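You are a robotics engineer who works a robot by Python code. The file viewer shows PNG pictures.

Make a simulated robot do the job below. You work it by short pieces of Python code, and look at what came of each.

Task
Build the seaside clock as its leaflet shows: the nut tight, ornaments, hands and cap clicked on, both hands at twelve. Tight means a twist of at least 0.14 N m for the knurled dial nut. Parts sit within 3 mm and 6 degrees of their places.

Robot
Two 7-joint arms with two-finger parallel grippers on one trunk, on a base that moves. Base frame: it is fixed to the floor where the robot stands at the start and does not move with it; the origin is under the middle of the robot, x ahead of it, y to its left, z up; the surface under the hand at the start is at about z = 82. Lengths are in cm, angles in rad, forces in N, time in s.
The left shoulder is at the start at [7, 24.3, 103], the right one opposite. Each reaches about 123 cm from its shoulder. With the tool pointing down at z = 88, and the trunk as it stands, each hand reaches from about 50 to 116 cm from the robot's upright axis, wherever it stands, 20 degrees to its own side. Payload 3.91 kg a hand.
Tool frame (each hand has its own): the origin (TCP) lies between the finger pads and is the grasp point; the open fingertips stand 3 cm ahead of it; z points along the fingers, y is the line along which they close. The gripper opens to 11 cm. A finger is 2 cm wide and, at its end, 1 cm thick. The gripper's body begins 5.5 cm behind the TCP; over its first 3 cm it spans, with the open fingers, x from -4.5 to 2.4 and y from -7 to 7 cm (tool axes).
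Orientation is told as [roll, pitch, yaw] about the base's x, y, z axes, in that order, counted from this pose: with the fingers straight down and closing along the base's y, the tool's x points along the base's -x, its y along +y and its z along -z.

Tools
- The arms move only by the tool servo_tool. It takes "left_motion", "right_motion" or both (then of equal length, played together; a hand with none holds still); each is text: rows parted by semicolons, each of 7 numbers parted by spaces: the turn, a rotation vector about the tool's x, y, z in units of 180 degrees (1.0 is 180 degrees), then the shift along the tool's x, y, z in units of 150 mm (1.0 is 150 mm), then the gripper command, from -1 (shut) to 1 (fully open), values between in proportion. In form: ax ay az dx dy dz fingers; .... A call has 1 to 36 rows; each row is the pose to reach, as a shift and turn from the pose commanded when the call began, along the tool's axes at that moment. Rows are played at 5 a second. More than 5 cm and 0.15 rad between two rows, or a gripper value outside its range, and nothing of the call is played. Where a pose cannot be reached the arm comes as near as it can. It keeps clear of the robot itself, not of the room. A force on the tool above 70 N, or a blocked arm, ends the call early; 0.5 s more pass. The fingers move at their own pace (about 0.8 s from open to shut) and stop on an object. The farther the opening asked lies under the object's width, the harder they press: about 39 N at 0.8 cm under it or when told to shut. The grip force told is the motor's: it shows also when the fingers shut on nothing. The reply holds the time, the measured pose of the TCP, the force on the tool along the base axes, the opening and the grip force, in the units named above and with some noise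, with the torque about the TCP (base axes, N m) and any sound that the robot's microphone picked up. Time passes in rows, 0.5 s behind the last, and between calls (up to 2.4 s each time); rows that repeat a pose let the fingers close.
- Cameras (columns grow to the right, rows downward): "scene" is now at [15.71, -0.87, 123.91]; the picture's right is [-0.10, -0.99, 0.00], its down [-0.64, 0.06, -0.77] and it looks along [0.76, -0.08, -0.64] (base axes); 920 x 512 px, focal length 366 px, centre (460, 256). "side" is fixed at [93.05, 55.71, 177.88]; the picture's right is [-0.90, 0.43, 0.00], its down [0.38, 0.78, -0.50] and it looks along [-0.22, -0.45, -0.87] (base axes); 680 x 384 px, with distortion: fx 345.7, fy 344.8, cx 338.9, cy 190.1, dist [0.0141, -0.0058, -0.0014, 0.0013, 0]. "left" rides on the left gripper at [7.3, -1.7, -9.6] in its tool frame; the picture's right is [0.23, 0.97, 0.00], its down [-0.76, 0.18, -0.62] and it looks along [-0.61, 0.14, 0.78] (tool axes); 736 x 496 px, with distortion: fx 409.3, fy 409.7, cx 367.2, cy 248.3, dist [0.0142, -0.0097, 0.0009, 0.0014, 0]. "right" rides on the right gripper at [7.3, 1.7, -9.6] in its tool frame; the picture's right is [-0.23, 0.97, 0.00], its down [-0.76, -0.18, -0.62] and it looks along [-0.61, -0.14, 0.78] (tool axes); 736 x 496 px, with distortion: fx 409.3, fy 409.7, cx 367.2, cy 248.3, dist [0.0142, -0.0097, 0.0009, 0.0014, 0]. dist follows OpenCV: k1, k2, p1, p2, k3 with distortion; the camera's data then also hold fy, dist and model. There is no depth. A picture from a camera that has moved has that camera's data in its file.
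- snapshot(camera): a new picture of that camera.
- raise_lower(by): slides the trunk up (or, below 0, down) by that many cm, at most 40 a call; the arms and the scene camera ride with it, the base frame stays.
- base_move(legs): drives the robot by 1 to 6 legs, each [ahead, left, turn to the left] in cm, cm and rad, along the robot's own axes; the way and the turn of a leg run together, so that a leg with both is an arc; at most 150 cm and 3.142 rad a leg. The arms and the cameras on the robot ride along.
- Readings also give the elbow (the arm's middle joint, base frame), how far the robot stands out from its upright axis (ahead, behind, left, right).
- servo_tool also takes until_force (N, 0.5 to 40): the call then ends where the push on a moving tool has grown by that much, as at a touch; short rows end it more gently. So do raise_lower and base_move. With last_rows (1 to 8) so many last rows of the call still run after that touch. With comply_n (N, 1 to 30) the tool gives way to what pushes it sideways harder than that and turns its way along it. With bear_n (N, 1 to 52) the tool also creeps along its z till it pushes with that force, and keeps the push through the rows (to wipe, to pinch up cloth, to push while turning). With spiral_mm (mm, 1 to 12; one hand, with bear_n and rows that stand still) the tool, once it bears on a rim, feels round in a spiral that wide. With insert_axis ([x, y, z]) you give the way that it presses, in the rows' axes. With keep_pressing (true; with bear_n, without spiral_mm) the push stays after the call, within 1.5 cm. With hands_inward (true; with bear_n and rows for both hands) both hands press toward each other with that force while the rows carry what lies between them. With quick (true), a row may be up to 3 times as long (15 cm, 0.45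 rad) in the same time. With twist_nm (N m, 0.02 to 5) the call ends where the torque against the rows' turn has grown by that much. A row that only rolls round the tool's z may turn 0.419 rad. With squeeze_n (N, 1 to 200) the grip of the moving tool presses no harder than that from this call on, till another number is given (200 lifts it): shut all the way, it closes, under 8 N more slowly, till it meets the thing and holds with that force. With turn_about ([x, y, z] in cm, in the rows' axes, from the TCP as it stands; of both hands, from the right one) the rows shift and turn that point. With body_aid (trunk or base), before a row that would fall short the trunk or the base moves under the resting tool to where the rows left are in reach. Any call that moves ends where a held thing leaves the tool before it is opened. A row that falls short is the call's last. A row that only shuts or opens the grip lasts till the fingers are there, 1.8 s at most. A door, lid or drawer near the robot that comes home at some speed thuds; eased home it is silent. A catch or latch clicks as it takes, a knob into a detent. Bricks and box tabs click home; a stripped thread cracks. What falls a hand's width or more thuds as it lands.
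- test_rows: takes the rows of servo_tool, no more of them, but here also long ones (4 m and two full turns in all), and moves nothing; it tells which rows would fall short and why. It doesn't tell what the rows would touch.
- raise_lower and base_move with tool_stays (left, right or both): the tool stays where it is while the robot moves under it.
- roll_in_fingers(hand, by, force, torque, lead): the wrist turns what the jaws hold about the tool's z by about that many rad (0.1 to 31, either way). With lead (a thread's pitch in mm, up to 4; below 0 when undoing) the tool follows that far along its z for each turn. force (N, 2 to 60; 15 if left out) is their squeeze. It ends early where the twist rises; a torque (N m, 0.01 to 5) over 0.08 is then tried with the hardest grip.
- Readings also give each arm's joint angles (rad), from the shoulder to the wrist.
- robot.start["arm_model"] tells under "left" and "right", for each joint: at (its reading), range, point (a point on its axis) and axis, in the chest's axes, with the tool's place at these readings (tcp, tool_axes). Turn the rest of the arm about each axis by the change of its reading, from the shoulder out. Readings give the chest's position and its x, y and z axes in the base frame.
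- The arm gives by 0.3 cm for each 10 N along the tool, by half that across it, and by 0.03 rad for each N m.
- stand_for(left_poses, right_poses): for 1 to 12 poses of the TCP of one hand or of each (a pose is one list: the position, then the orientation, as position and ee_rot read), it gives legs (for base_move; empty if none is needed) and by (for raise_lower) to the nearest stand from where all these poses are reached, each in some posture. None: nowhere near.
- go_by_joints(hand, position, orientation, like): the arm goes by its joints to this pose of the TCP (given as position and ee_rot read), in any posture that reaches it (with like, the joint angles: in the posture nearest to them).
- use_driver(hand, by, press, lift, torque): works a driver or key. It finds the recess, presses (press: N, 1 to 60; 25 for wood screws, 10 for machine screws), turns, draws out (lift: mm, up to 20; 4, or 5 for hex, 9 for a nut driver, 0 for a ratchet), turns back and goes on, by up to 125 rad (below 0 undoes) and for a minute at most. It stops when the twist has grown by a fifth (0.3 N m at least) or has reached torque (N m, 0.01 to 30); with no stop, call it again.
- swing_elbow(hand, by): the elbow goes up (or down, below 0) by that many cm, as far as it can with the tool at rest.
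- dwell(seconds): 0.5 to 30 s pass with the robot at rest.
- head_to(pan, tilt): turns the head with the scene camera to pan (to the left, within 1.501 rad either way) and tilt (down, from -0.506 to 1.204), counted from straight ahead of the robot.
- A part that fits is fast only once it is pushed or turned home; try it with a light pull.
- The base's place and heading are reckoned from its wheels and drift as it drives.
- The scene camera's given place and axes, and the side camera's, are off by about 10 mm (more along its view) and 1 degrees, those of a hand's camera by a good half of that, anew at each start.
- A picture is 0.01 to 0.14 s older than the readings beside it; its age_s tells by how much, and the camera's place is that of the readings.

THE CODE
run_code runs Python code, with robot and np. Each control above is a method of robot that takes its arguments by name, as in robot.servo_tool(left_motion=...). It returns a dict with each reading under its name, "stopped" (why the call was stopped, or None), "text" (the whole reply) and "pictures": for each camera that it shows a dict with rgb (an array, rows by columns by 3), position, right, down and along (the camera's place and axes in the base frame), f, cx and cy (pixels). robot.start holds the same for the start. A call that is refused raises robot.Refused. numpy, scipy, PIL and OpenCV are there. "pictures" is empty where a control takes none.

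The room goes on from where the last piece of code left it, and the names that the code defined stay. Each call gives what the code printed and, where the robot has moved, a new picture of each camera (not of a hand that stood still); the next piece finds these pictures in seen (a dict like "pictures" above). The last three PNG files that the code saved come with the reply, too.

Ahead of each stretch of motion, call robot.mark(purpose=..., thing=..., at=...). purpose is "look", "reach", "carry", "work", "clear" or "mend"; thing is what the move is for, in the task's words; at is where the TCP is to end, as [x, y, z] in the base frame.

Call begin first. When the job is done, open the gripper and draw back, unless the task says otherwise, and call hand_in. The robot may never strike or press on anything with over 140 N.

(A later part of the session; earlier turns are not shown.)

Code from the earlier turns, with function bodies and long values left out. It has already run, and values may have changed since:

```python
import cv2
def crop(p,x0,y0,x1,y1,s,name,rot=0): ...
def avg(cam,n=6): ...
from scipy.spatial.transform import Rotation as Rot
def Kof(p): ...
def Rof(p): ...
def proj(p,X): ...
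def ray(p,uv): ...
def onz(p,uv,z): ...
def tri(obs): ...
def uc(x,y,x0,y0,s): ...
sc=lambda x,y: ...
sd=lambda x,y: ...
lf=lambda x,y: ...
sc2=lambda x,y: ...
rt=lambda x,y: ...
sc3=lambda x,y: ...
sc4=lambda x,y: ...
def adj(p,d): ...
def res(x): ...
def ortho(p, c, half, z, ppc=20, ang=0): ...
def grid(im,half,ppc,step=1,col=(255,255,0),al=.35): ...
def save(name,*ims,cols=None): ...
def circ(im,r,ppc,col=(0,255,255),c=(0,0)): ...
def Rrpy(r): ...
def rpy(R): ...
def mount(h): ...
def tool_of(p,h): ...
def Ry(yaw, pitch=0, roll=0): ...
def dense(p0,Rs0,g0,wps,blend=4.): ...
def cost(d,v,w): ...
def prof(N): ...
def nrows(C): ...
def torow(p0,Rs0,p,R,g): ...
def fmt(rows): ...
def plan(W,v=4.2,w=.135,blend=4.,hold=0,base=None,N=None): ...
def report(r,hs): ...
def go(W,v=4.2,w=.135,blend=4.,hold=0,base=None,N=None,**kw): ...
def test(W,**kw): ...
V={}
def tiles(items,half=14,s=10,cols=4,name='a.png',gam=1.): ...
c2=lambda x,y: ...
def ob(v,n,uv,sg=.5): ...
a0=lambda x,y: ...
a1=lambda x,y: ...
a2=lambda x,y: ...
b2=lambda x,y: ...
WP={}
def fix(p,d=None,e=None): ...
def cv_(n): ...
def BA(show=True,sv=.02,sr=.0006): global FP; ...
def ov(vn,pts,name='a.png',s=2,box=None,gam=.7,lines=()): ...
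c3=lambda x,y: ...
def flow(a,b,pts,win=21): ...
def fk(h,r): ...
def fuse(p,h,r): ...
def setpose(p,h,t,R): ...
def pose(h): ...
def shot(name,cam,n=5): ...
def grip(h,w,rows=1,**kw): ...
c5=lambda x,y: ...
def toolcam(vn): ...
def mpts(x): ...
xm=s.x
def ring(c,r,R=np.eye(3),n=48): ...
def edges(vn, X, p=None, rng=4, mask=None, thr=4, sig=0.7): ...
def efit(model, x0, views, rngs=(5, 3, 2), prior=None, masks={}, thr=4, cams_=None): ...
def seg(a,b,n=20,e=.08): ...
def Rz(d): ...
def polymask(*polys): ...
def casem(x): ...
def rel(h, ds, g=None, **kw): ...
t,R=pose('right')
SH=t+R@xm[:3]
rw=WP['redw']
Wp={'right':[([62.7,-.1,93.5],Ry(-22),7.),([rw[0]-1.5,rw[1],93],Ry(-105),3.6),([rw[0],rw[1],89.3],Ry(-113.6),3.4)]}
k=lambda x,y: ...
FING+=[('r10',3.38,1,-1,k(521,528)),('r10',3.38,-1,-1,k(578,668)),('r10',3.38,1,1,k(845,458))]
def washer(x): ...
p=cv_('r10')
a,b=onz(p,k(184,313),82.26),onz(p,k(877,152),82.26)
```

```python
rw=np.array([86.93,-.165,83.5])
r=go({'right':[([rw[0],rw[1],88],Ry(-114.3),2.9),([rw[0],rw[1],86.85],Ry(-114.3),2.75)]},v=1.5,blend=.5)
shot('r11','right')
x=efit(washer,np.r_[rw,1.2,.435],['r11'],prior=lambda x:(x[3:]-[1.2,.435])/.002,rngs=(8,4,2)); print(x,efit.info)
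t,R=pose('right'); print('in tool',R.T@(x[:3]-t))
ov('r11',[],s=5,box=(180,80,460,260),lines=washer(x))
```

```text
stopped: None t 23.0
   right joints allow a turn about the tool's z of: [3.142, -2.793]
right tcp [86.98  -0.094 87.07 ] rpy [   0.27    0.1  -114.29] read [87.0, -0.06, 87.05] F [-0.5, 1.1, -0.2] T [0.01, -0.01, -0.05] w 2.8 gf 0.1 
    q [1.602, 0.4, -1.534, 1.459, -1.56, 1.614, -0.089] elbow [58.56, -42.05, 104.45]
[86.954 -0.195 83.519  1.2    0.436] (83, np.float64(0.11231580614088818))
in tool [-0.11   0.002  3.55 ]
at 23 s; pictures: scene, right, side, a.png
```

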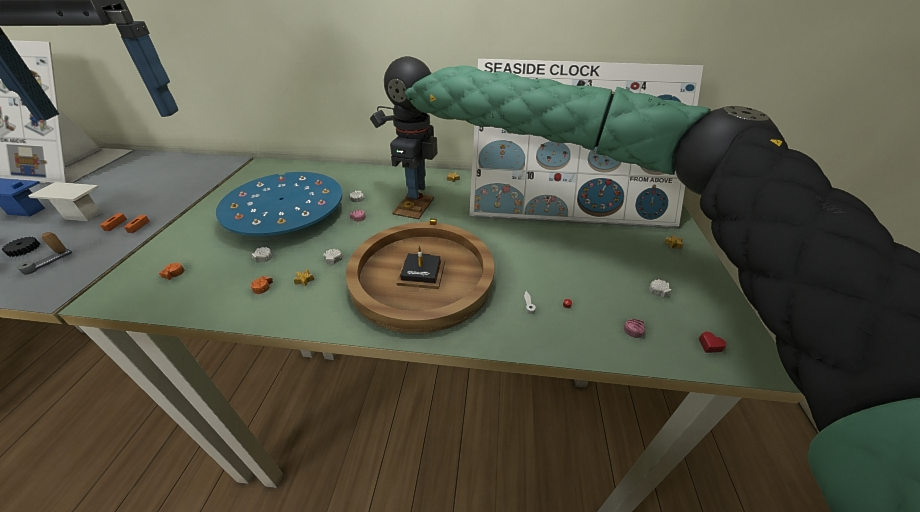

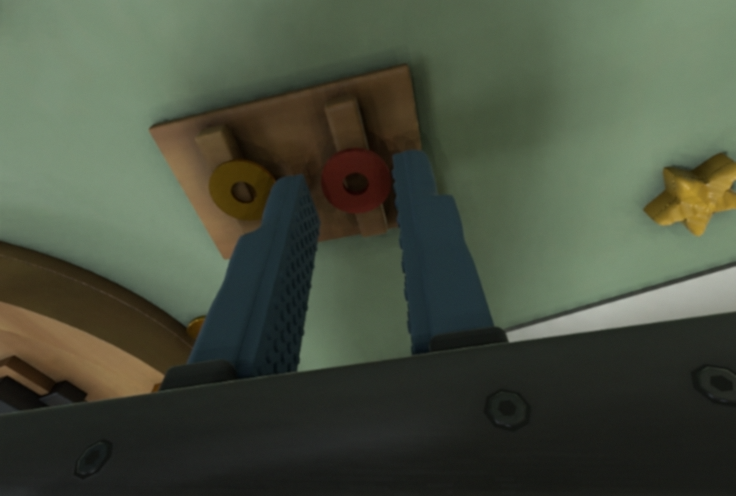

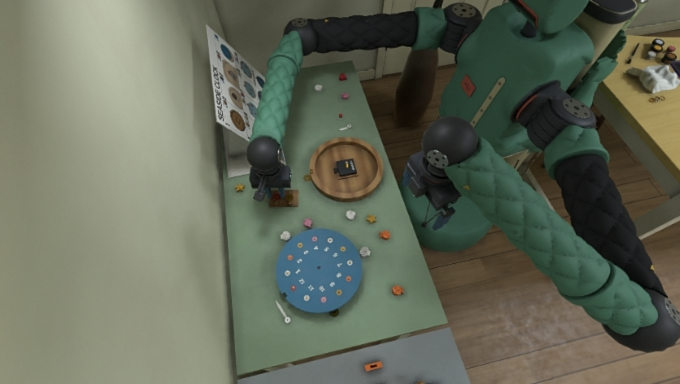

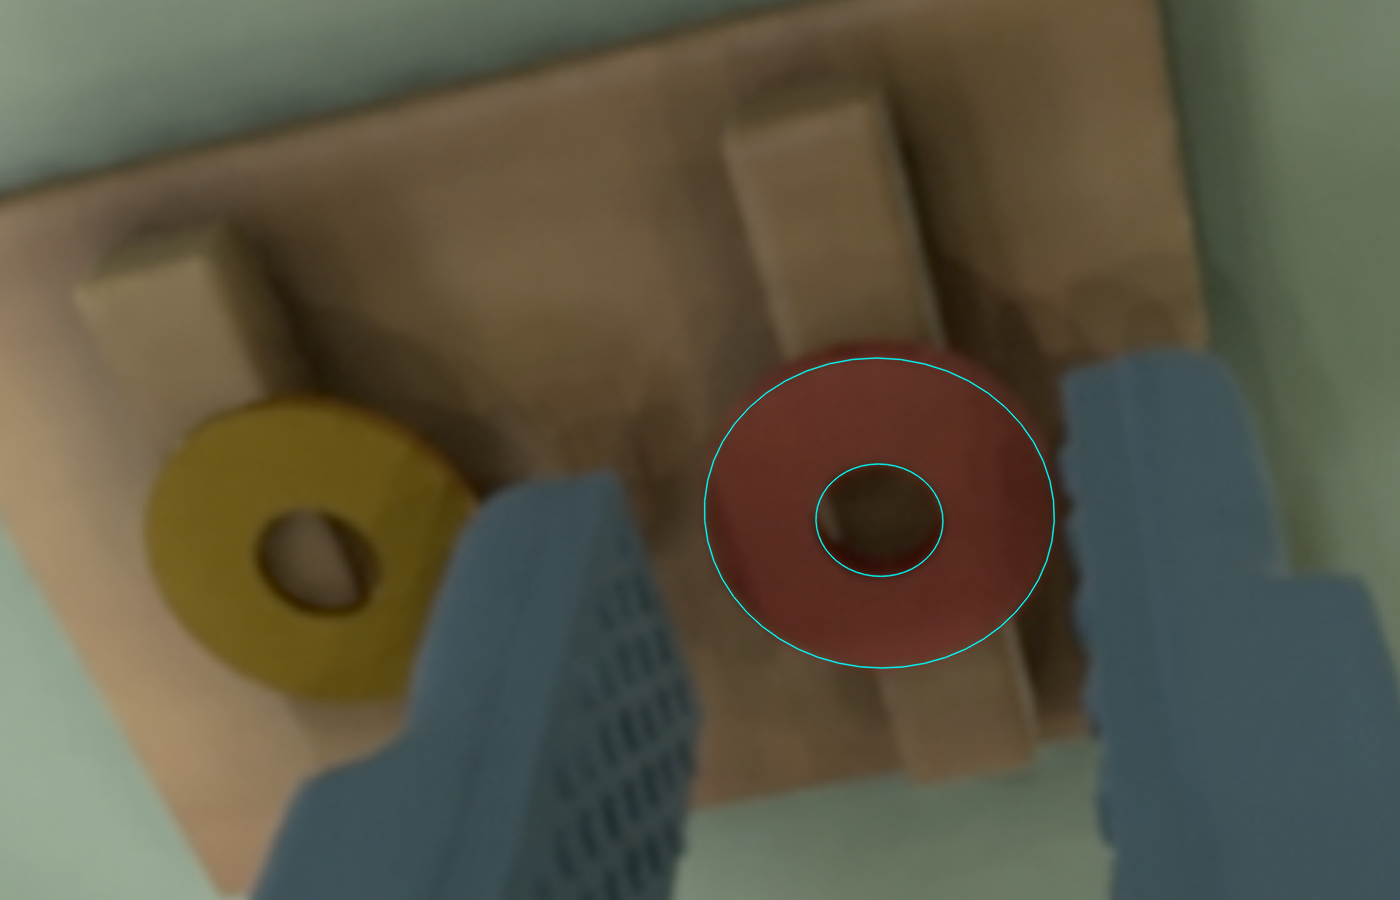

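```python
r=rel('right',[[-.03,-.07,-.5],[-.03,-.08,-.95],[-.03,-.08,-1.15]],g=2.8)
r=grip('right',1.6,squeeze_n=14)
shot('r12','right')
def inhand(vn,model,x0,prior=None,rngs=(8,4,2),mask=None,thr=4):
    return efit(model,x0,[vn],prior=prior,rngs=rngs,cams_={vn:toolcam(vn)},masks={vn:mask} if mask else {},thr=thr)
xw=inhand('r12',washer,[0,0,2.4,1.2,.435],lambda x:(x[3:]-[1.2,.435])/.002); print(xw,efit.info)
t,R=pose('right'); ov('r12',[],s=5,box=(180,80,460,260),lines=[t+c@R.T for c in washer(xw)])
if 2.0<r['right_grip_width']<2.5:
    robot.mark(purpose='carry',thing='red washer',at=[SH[0],SH[1],87.6])
    r=go({'right':[([86.7,-.15,93],Ry(-100)),([SH[0]+2,SH[1],93.5],Ry(-20)),([SH[0],SH[1],92.1],Ry(-13))]},blend=3,w=.145)
    shot('r13','right'); ov('r13',[SH+[0,0,4.25],SH],s=4,box=(200,40,520,300),name='b.png')
```

```text
stopped: None t 24.0
   right joints allow a turn about the tool's z of: [2.967, -2.793]
right tcp [87.122 -0.216 85.785] rpy [   0.28    0.05 -114.38] read [87.21, -0.21, 85.79] F [-0.2, 0.0, 0.5] T [0.0, 0.03, -0.03] w 2.8 gf 0.0 
    q [1.59, 0.403, -1.539, 1.459, -1.571, 1.604, -0.091] elbow [57.89, -41.81, 103.85]
stopped: None t 24.9
   right joints allow a turn about the tool's z of: [2.967, -2.793]
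right tcp [87.14  -0.249 85.795] rpy [   0.24   -0.13 -114.35] read [87.22, -0.16, 85.81] F [-0.2, -1.2, 0.8] T [-0.02, 0.0, 0.0] w 2.32 gf 10.9 
    q [1.59, 0.401, -1.539, 1.456, -1.569, 1.606, -0.091] elbow [58.22, -42.1, 103.97]
[0.028 0.002 2.29  1.2   0.435] (79, np.float64(0.11925686683887257))
stopped: None t 28.3
   right joints allow a turn about the tool's z of: [4.363, -1.571]
right tcp [62.299 -0.024 92.172] rpy [ -0.08  -0.01 -12.88] read [62.37, 0.08, 92.3] F [-0.3, 0.1, 0.6] T [0.02, 0.03, -0.02] w 2.32 gf 11.1 
    q [1.625, 0.55, -1.44, 2.056, -1.464, 1.689, -1.401] elbow [54.91, -49.39, 105.44]
at 28 s; pictures: scene, right, side, a.png, b.png
```

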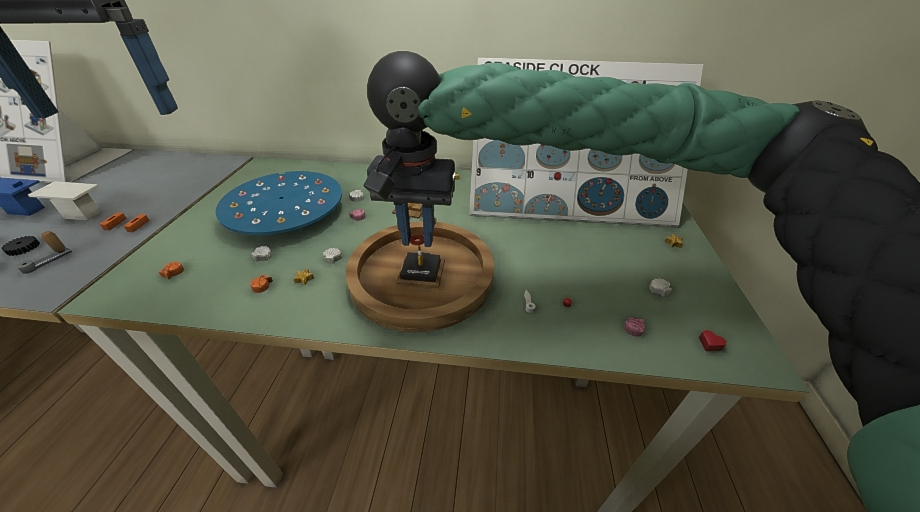

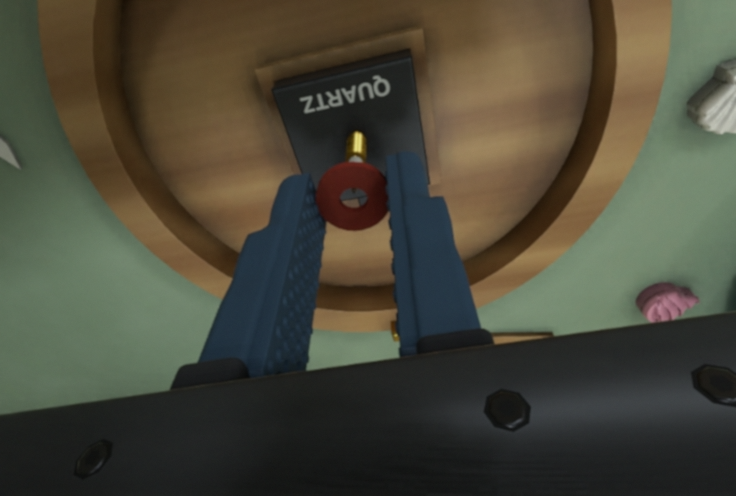

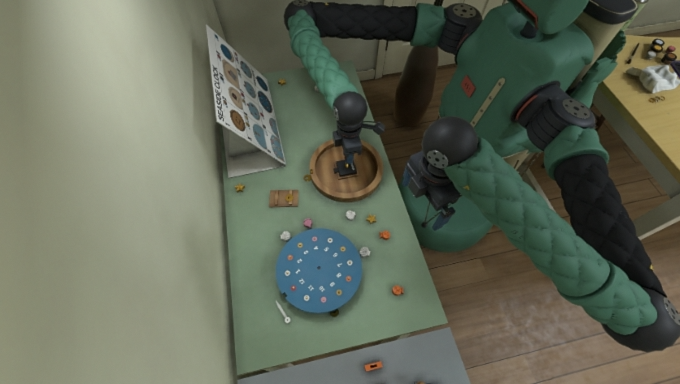

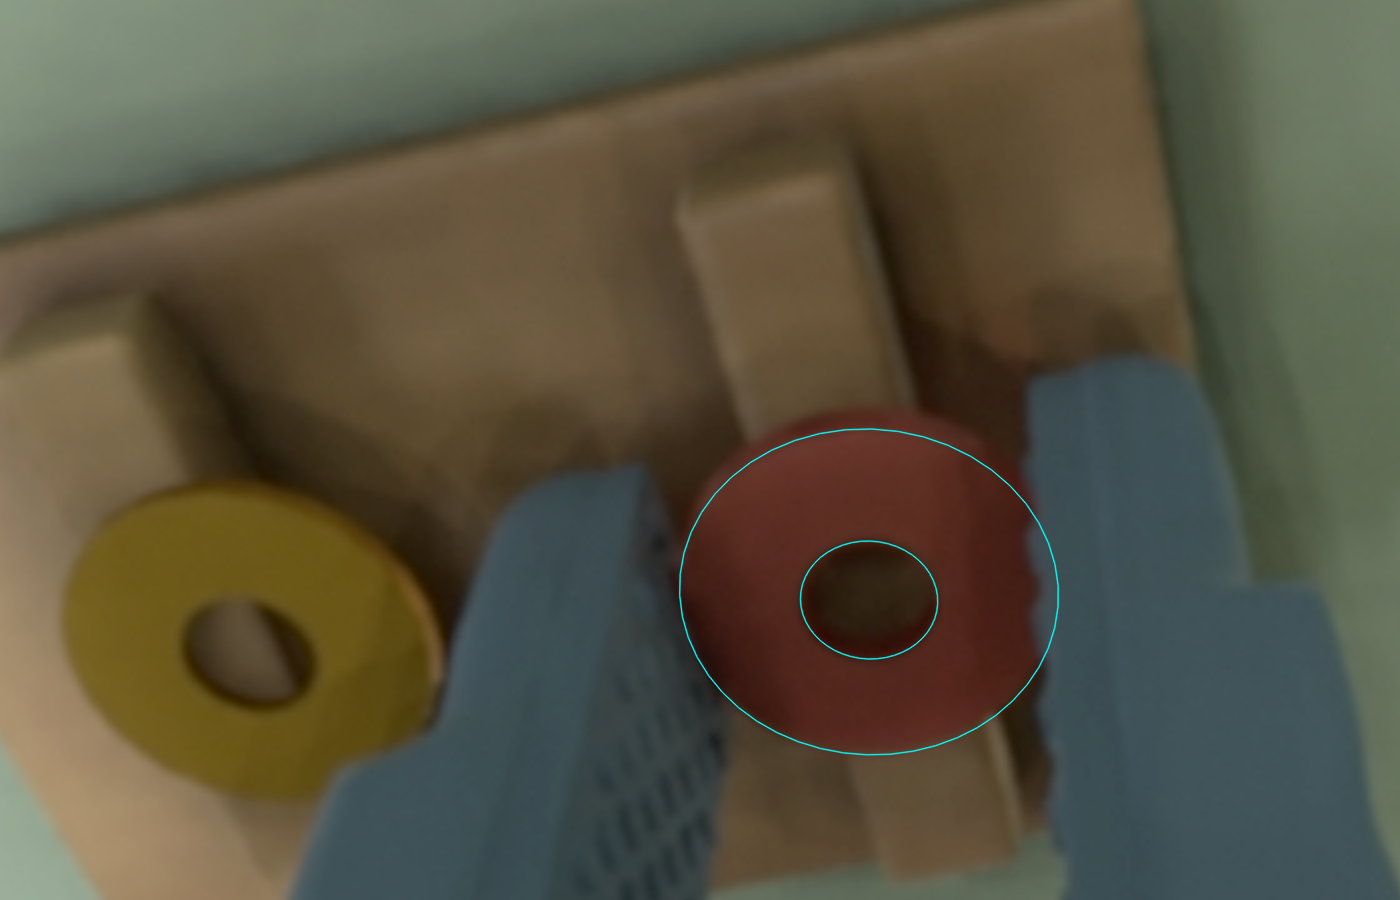

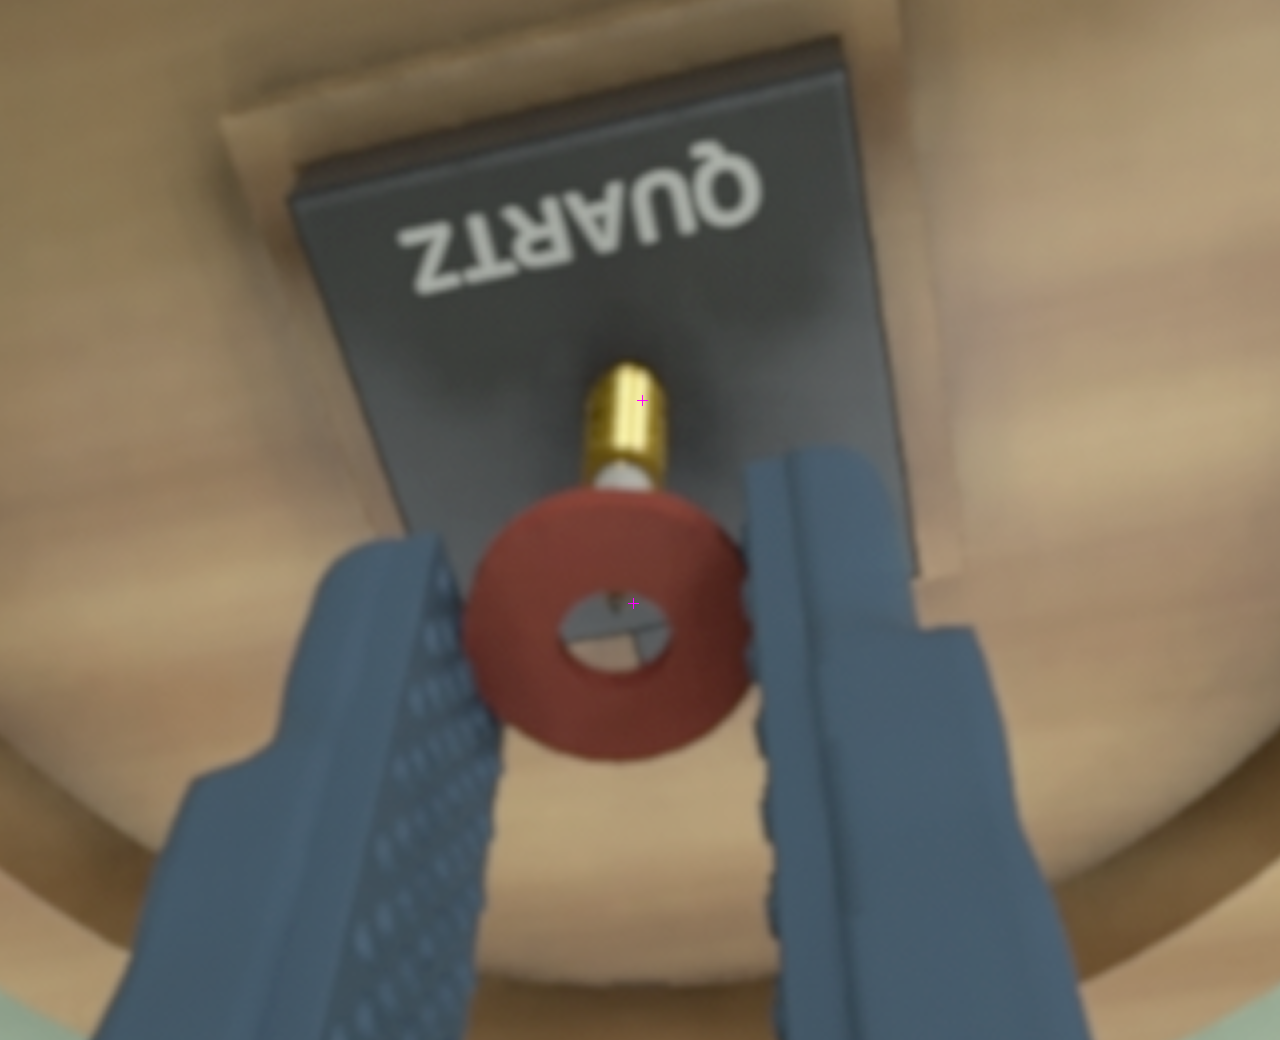

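```python
def fingmask(vn,extra=()):
    # pixels covered by the gripper in a hand view
    tc=toolcam(vn); w=V[vn]['w']/2; ps=[]
    for s in (-1,1):
        for z0,z1,th in [(3.1,.3,1.25),(.8,-6,1.9)]:
            c=np.array([[x,s*(w+y),z] for x in(-1.15,1.15) for y in(-.08,th) for z in(z0,z1)]); ps.append(cv2.convexHull(proj(tc,c).astype(np.float32))[:,0])
    ps.append([(0,385),(736,290),(736,520),(0,520)] if V[vn]['cam']=='right' else [(0,290),(736,385),(736,520),(0,520)])
    return polymask(*ps,*extra)
def movm(x):
    q=[x[:3]+Rz(x[3])@[sx*2.8,sy*2.8,0] for sx,sy in [(1,1),(-1,1),(-1,-1),(1,-1)]]
    return [seg(q[0],q[1],30),seg(q[2],q[3],30),seg(q[3],q[0],30),seg(q[1],q[2],30),ring(x[:3],.4)[16:33]]
def washer_t(x): 
    R=Rot.from_rotvec([0,x[3],0]).as_matrix(); return [ring(x[:3],1.2,R)[8:41],ring(x[:3],.435,R)[np.r_[38:48,0:10]]]
xw=inhand('r13',washer_t,[.03,0,2.29,0],rngs=(3,2),mask=fingmask('r13')); print(xw,efit.info)
xw12=inhand('r12',washer_t,[.03,0,2.29,0],rngs=(3,2),mask=fingmask('r12')); print(xw12,efit.info)
t,R=pose('right'); wm=[proj(toolcam('r13'),ring([0,0,2.4],1.4))]
xs=efit(movm,np.r_[SH,-13.26],['r13'],masks={'r13':fingmask('r13',wm)},rngs=(6,3,2),prior=lambda x:(x[2]-SH[2])/.06); print(xs,efit.info)
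ov('r13',[xs[:3]+[0,0,4.25]],s=4,box=(200,40,520,300),lines=movm(xs)+[t+c@R.T for c in washer_t(xw)])
print('needed shift',xs[:3]-(t+R@xw[:3]))
```

```text
[0.141 0.038 2.117 0.027] (31, np.float64(0.17424042666282683))
[0.037 0.009 2.277 0.011] (30, np.float64(0.0658264871698173))
[ 62.613  -0.222  84.545 -13.23 ] (88, np.float64(0.0817972547566315))
needed shift [ 0.443 -0.264 -5.51 ]
at 28 s; pictures: a.png
```

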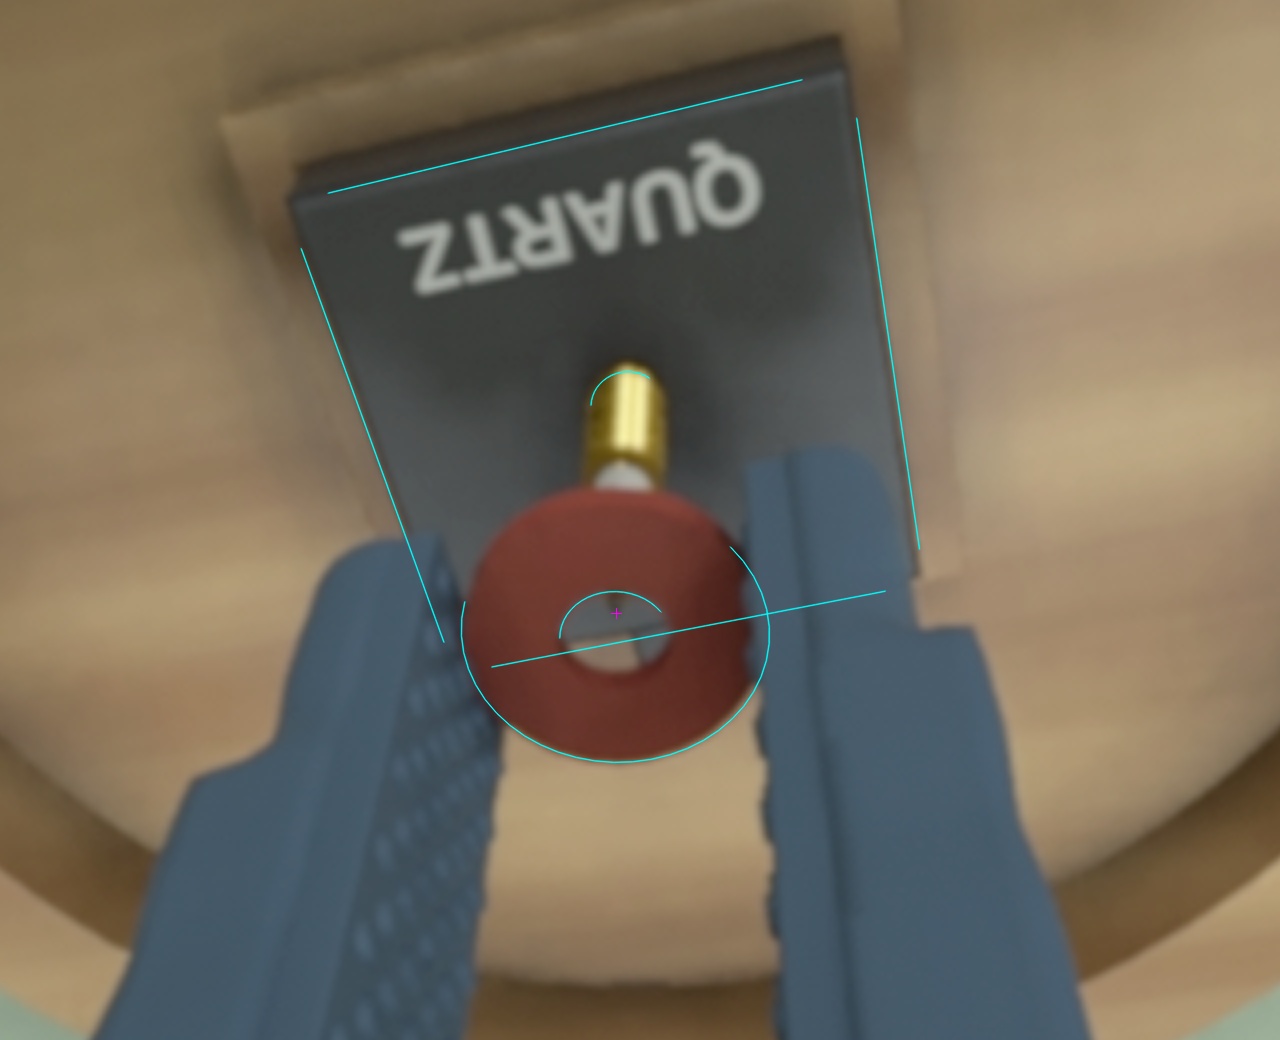

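```python
r=rel('right',[[.3,-.16,-.15],[.38,-.21,-.5],[.38,-.21,-1.3],[.38,-.21,-2.1],[.38,-.21,-2.4]],until_force=3)
shot('r14','right'); t,R=pose('right')
xs=efit(movm,xs,['r14'],masks={'r14':fingmask('r14',wm)},rngs=(8,3,2),prior=lambda x:(x[2]-SH[2])/.06); print(xs,efit.info)
xw=xw12.copy(); print('needed shift',xs[:3]-(t+R@xw[:3]))
ov('r14',[xs[:3]+[0,0,4.25]],s=6,box=(240,80,480,280),lines=movm(xs)+[t+c@R.T for c in washer_t(xw)])
```

```text
stopped: stopped in row 5 (right hand): the force on the tool changed by as much as was asked; the commanded pose now lies on the row's line, as far along as the tool got t 30.3
   right joints allow a turn about the tool's z of: [4.363, -1.571] | stopped in row 5 (right hand): the force on the tool changed by as much as was asked; the commanded pose now lies on the row's line, as far along as the tool got
right tcp [62.893 -0.471 89.932] rpy [  0.01   0.02 -12.88] read [62.91, -0.42, 90.0] F [-0.9, 0.5, 0.4] T [-0.02, -0.01, -0.01] w 2.32 gf 11.5 
    q [1.599, 0.56, -1.456, 2.056, -1.497, 1.674, -1.415] elbow [54.79, -49.66, 104.2]
[ 62.751  -0.219  84.667 -13.115] (76, np.float64(0.07655298936245813))
needed shift [-0.108  0.234 -2.988]
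at 30 s; pictures: scene, right, side, a.png
```

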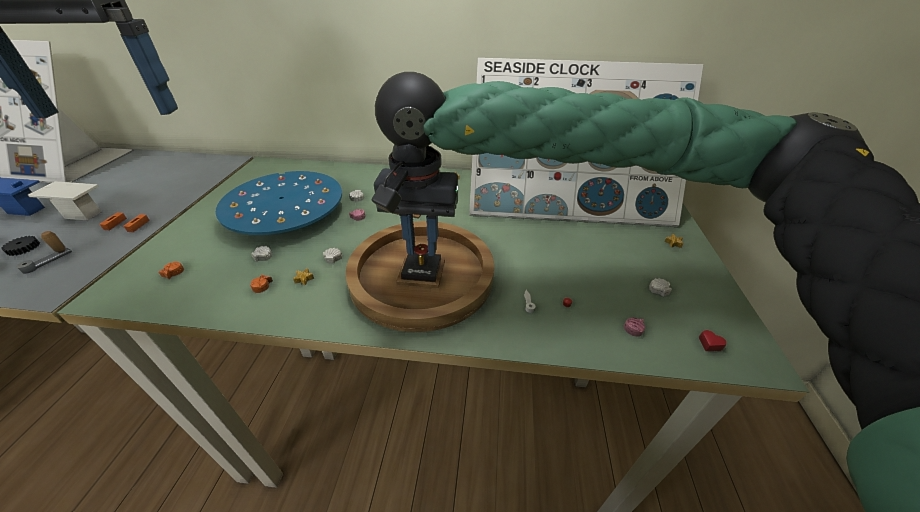

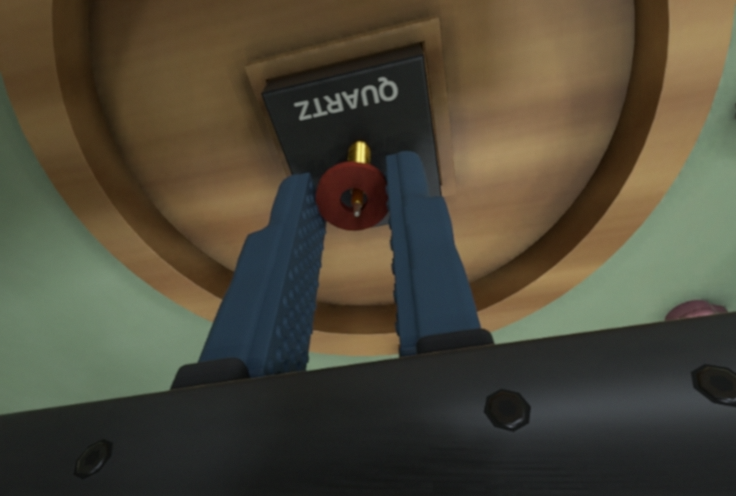

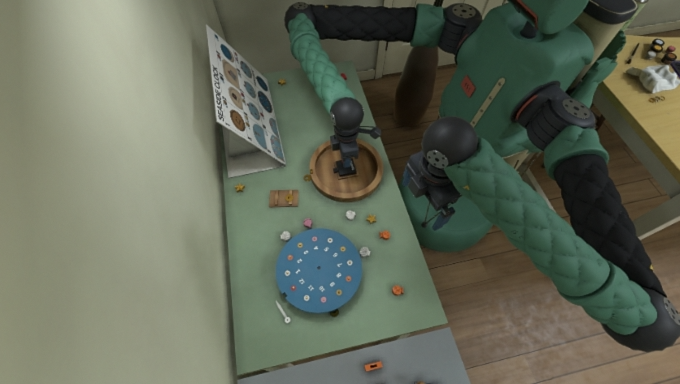

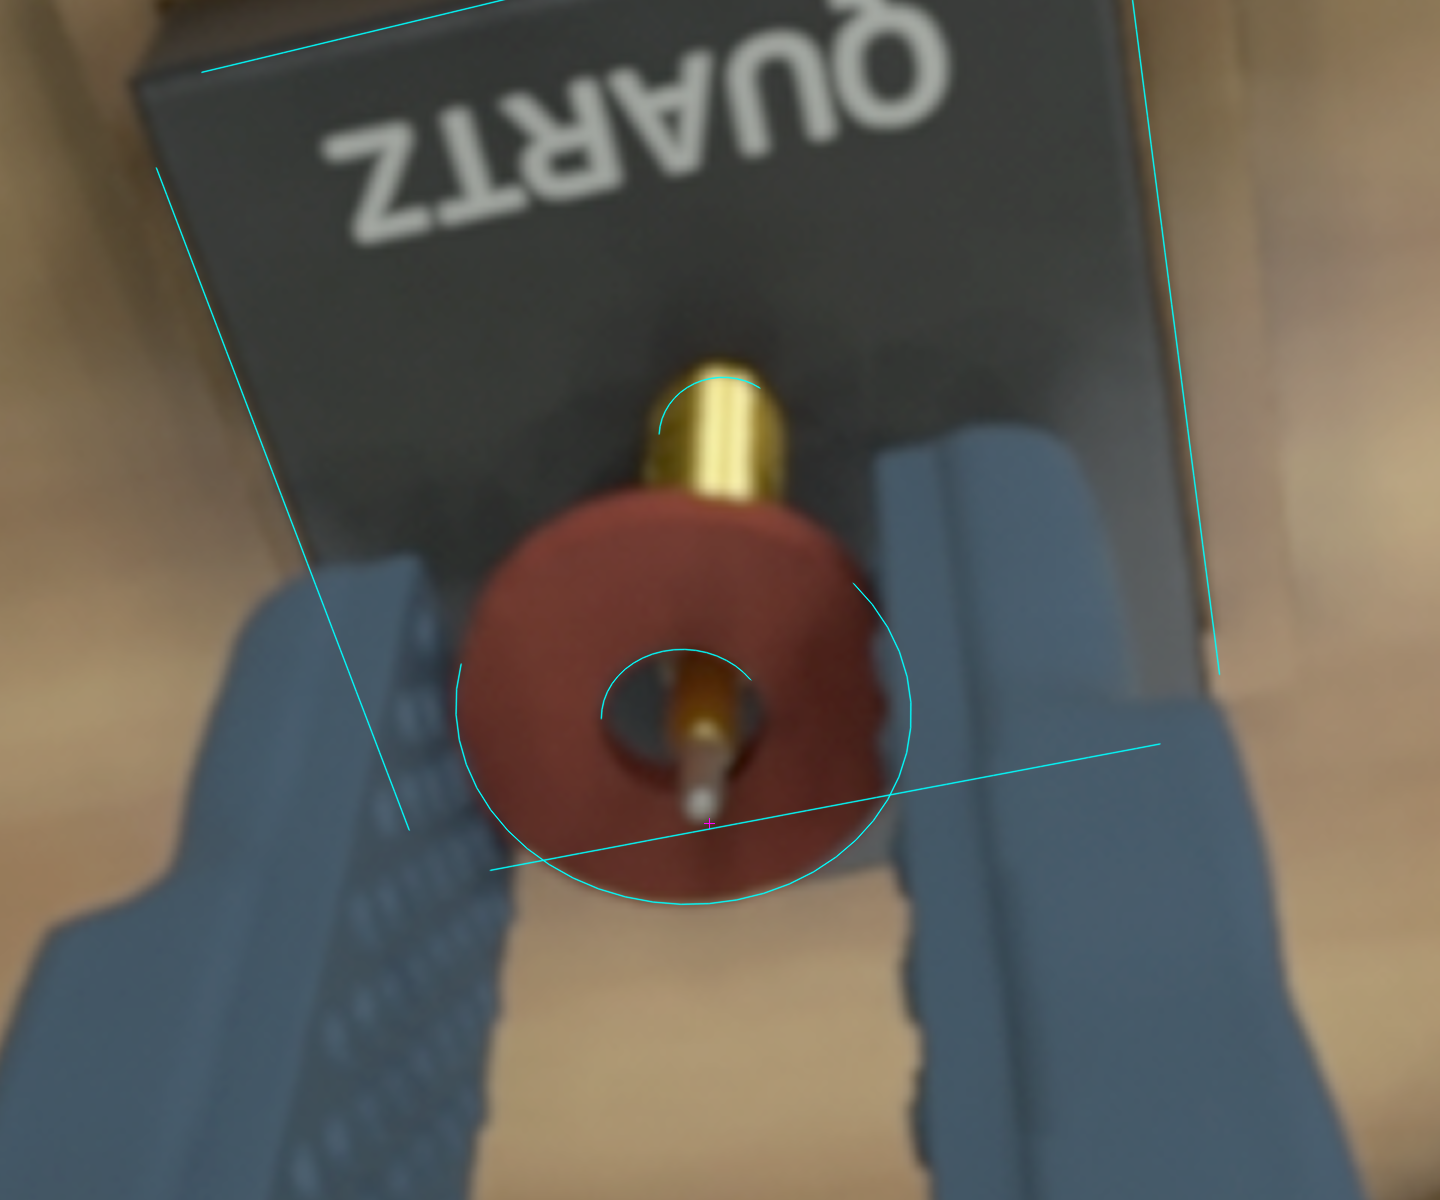

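```python
p=cv_('r14'); tip=onz(p,uc(702,803,240,80,6),SH[2]+4.2); print(tip, 'shift',tip-(t+R@xw[:3]))
print('r13 base', onz(cv_('r13'),uc(630,362,200,40,4),SH[2]), 'r14 base',onz(p,uc(722,361,240,80,6),SH[2]))
print(onz(cv_('r9'),c5(520,845),SH[2]+4.2),onz(cv_('r9'),uc(266,104,320,180,8),SH[2]))
```

```text
[62.81  -0.295 88.607] shift [-0.049  0.158  0.951]
r13 base [62.217 -0.009 84.407] r14 base [62.394 -0.058 84.407]
[62.747 -0.113 88.607] [62.335  0.084 84.407]
at 30 s; pictures: none, as the robot has not moved
```

```python
d=np.array([-.12,.19,0])
r=rel('right',[d+[0,0,.05],d,d-[0,0,.4],d-[0,0,.8],d-[0,0,1.1],d-[0,0,1.4],d-[0,0,1.8],d-[0,0,2.2],d-[0,0,2.45]],until_force=3.5)
shot('r15','right'); t,R=pose('right')
ov('r15',[],s=6,box=(240,80,480,280),lines=[t+c@R.T for c in washer_t(xw)])
```

```text
stopped: stopped in row 6 (right hand): the force on the tool changed by as much as was asked; the commanded pose now lies on the row's line, as far along as the tool got t 32.0
   right joints allow a turn about the tool's z of: [4.363, -1.571] | stopped in row 6 (right hand): the force on the tool changed by as much as was asked; the commanded pose now lies on the row's line, as far along as the tool got
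right tcp [62.746 -0.054 89.118] rpy [ -0.11  -0.05 -12.96] read [62.77, 0.01, 89.16] F [0.3, -0.7, 0.8] T [0.0, 0.01, -0.01] w 2.32 gf 11.6 
    q [1.588, 0.553, -1.461, 2.056, -1.511, 1.667, -1.41] elbow [54.9, -49.53, 103.83]
at 32 s; pictures: scene, right, side, a.png
```

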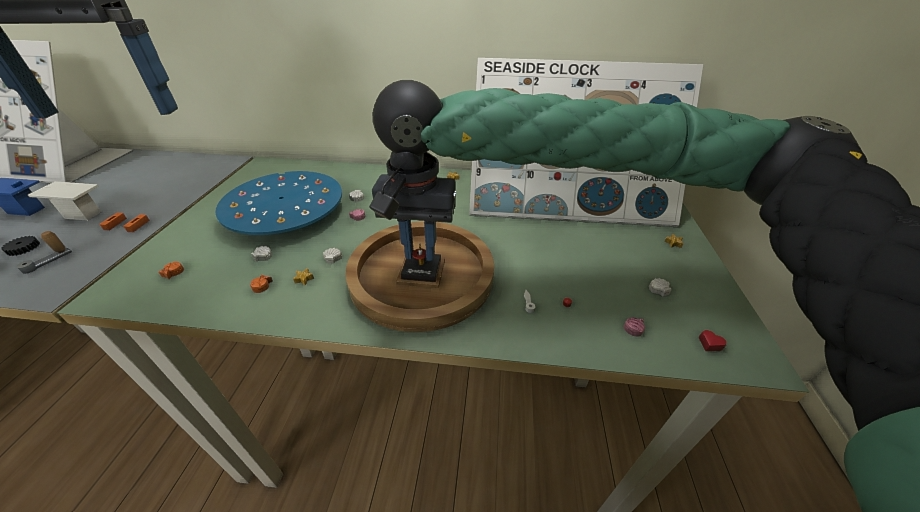

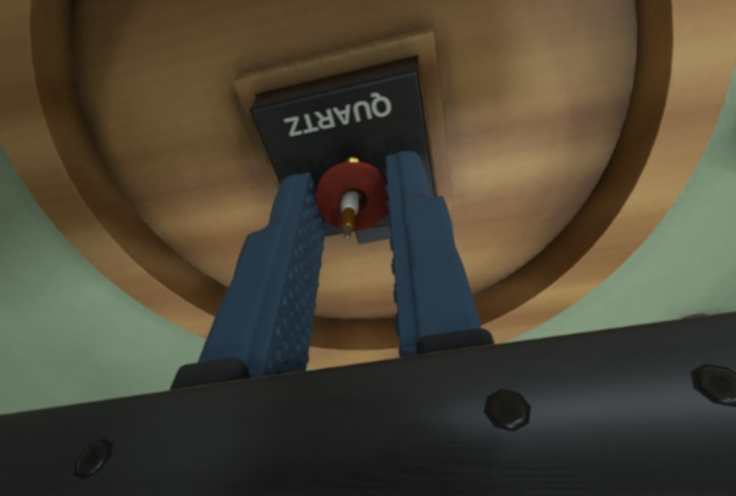

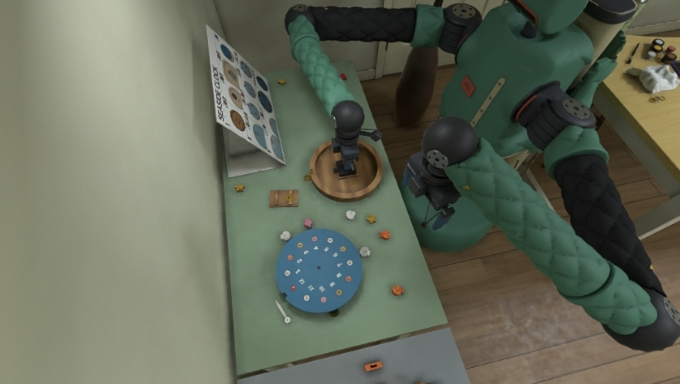

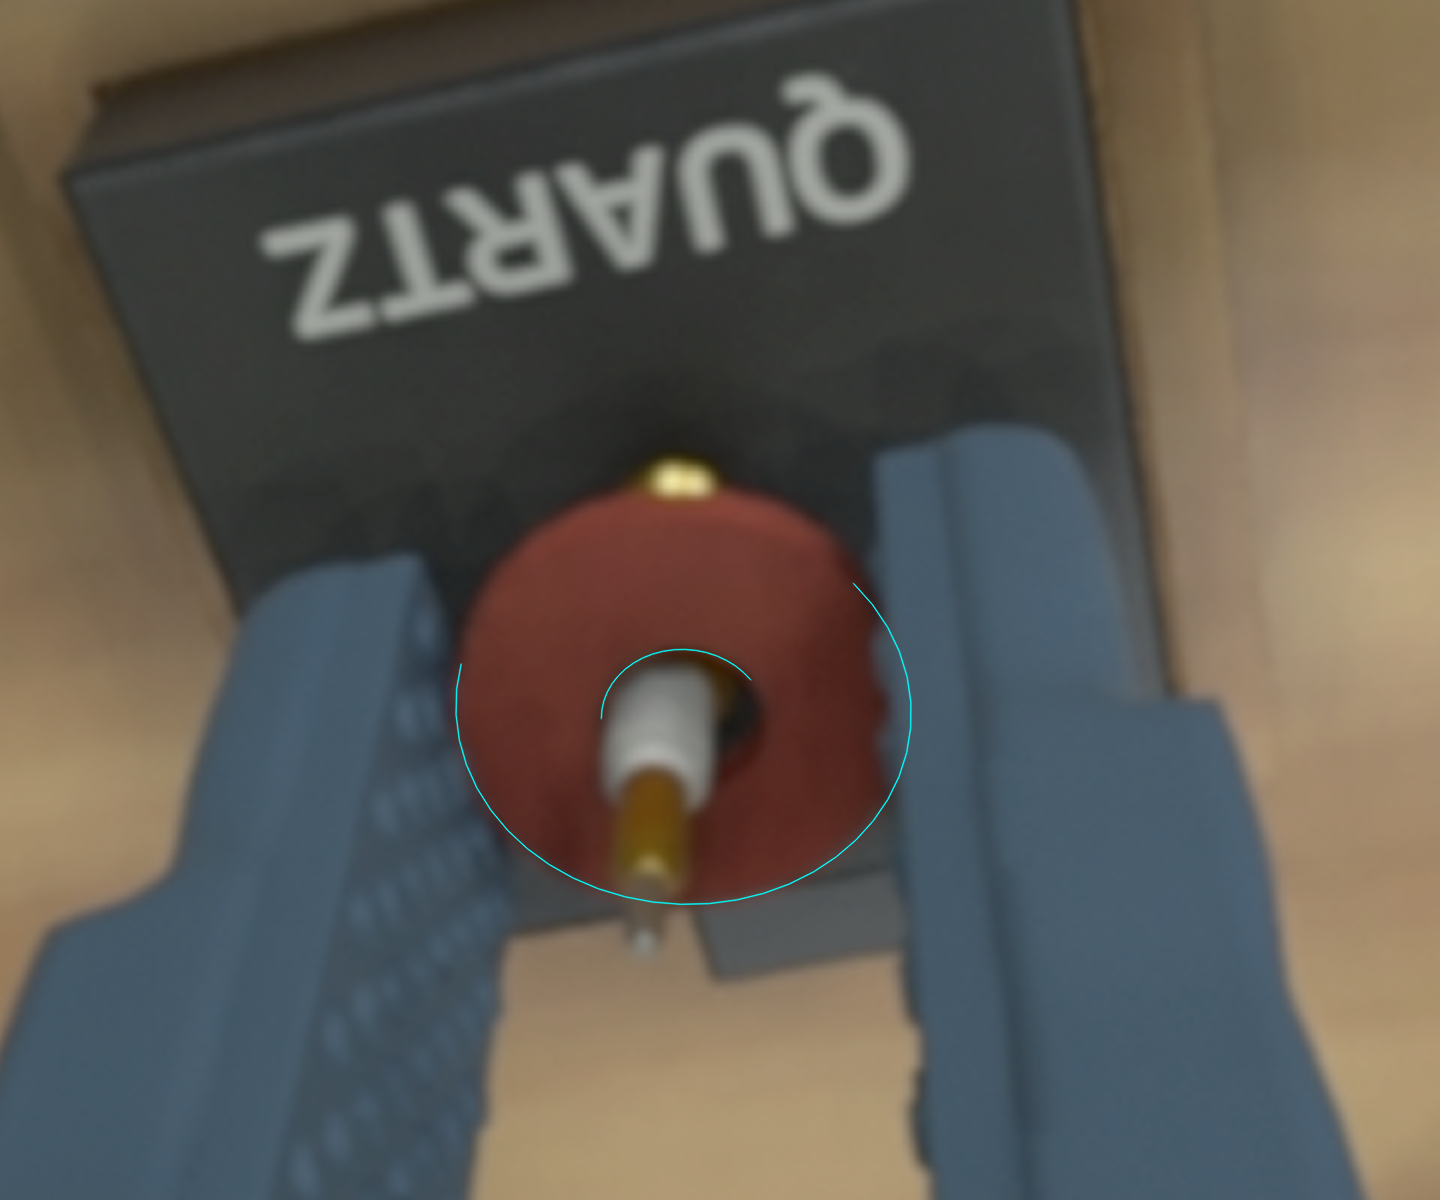

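```python
tip=onz(cv_('r15'),uc(644,941,240,80,6),SH[2]+4.2)-[.086,-.033,0]; print('shift',tip-(t+R@xw[:3]))
d=np.array([0,-.07,0])
r=rel('right',[d,d-[0,0,.15],d-[0,0,.4],d-[0,0,.8],d-[0,0,1.2],d-[0,0,1.55]],until_force=3.5)
shot('r16','right'); t,R=pose('right')
ov('r16',[],s=6,box=(240,80,480,300),lines=[t+c@R.T for c in washer_t(xw)])
```

```text
shift [-0.03  -0.146  1.766]
stopped: stopped in row 6 (right hand): the force on the tool changed by as much as was asked; the commanded pose now lies on the row's line, as far along as the tool got t 33.8
   right joints allow a turn about the tool's z of: [4.363, -1.571] | stopped in row 6 (right hand): the force on the tool changed by as much as was asked; the commanded pose now lies on the row's line, as far along as the tool got
right tcp [62.821 -0.247 88.112] rpy [ -0.11  -0.05 -12.95] read [62.83, -0.25, 88.12] F [-0.5, 0.3, 0.0] T [0.01, 0.0, 0.0] w 2.32 gf 11.4 
    q [1.576, 0.559, -1.468, 2.059, -1.525, 1.66, -1.412] elbow [54.74, -49.71, 102.95]
at 34 s; pictures: scene, right, side, a.png
```

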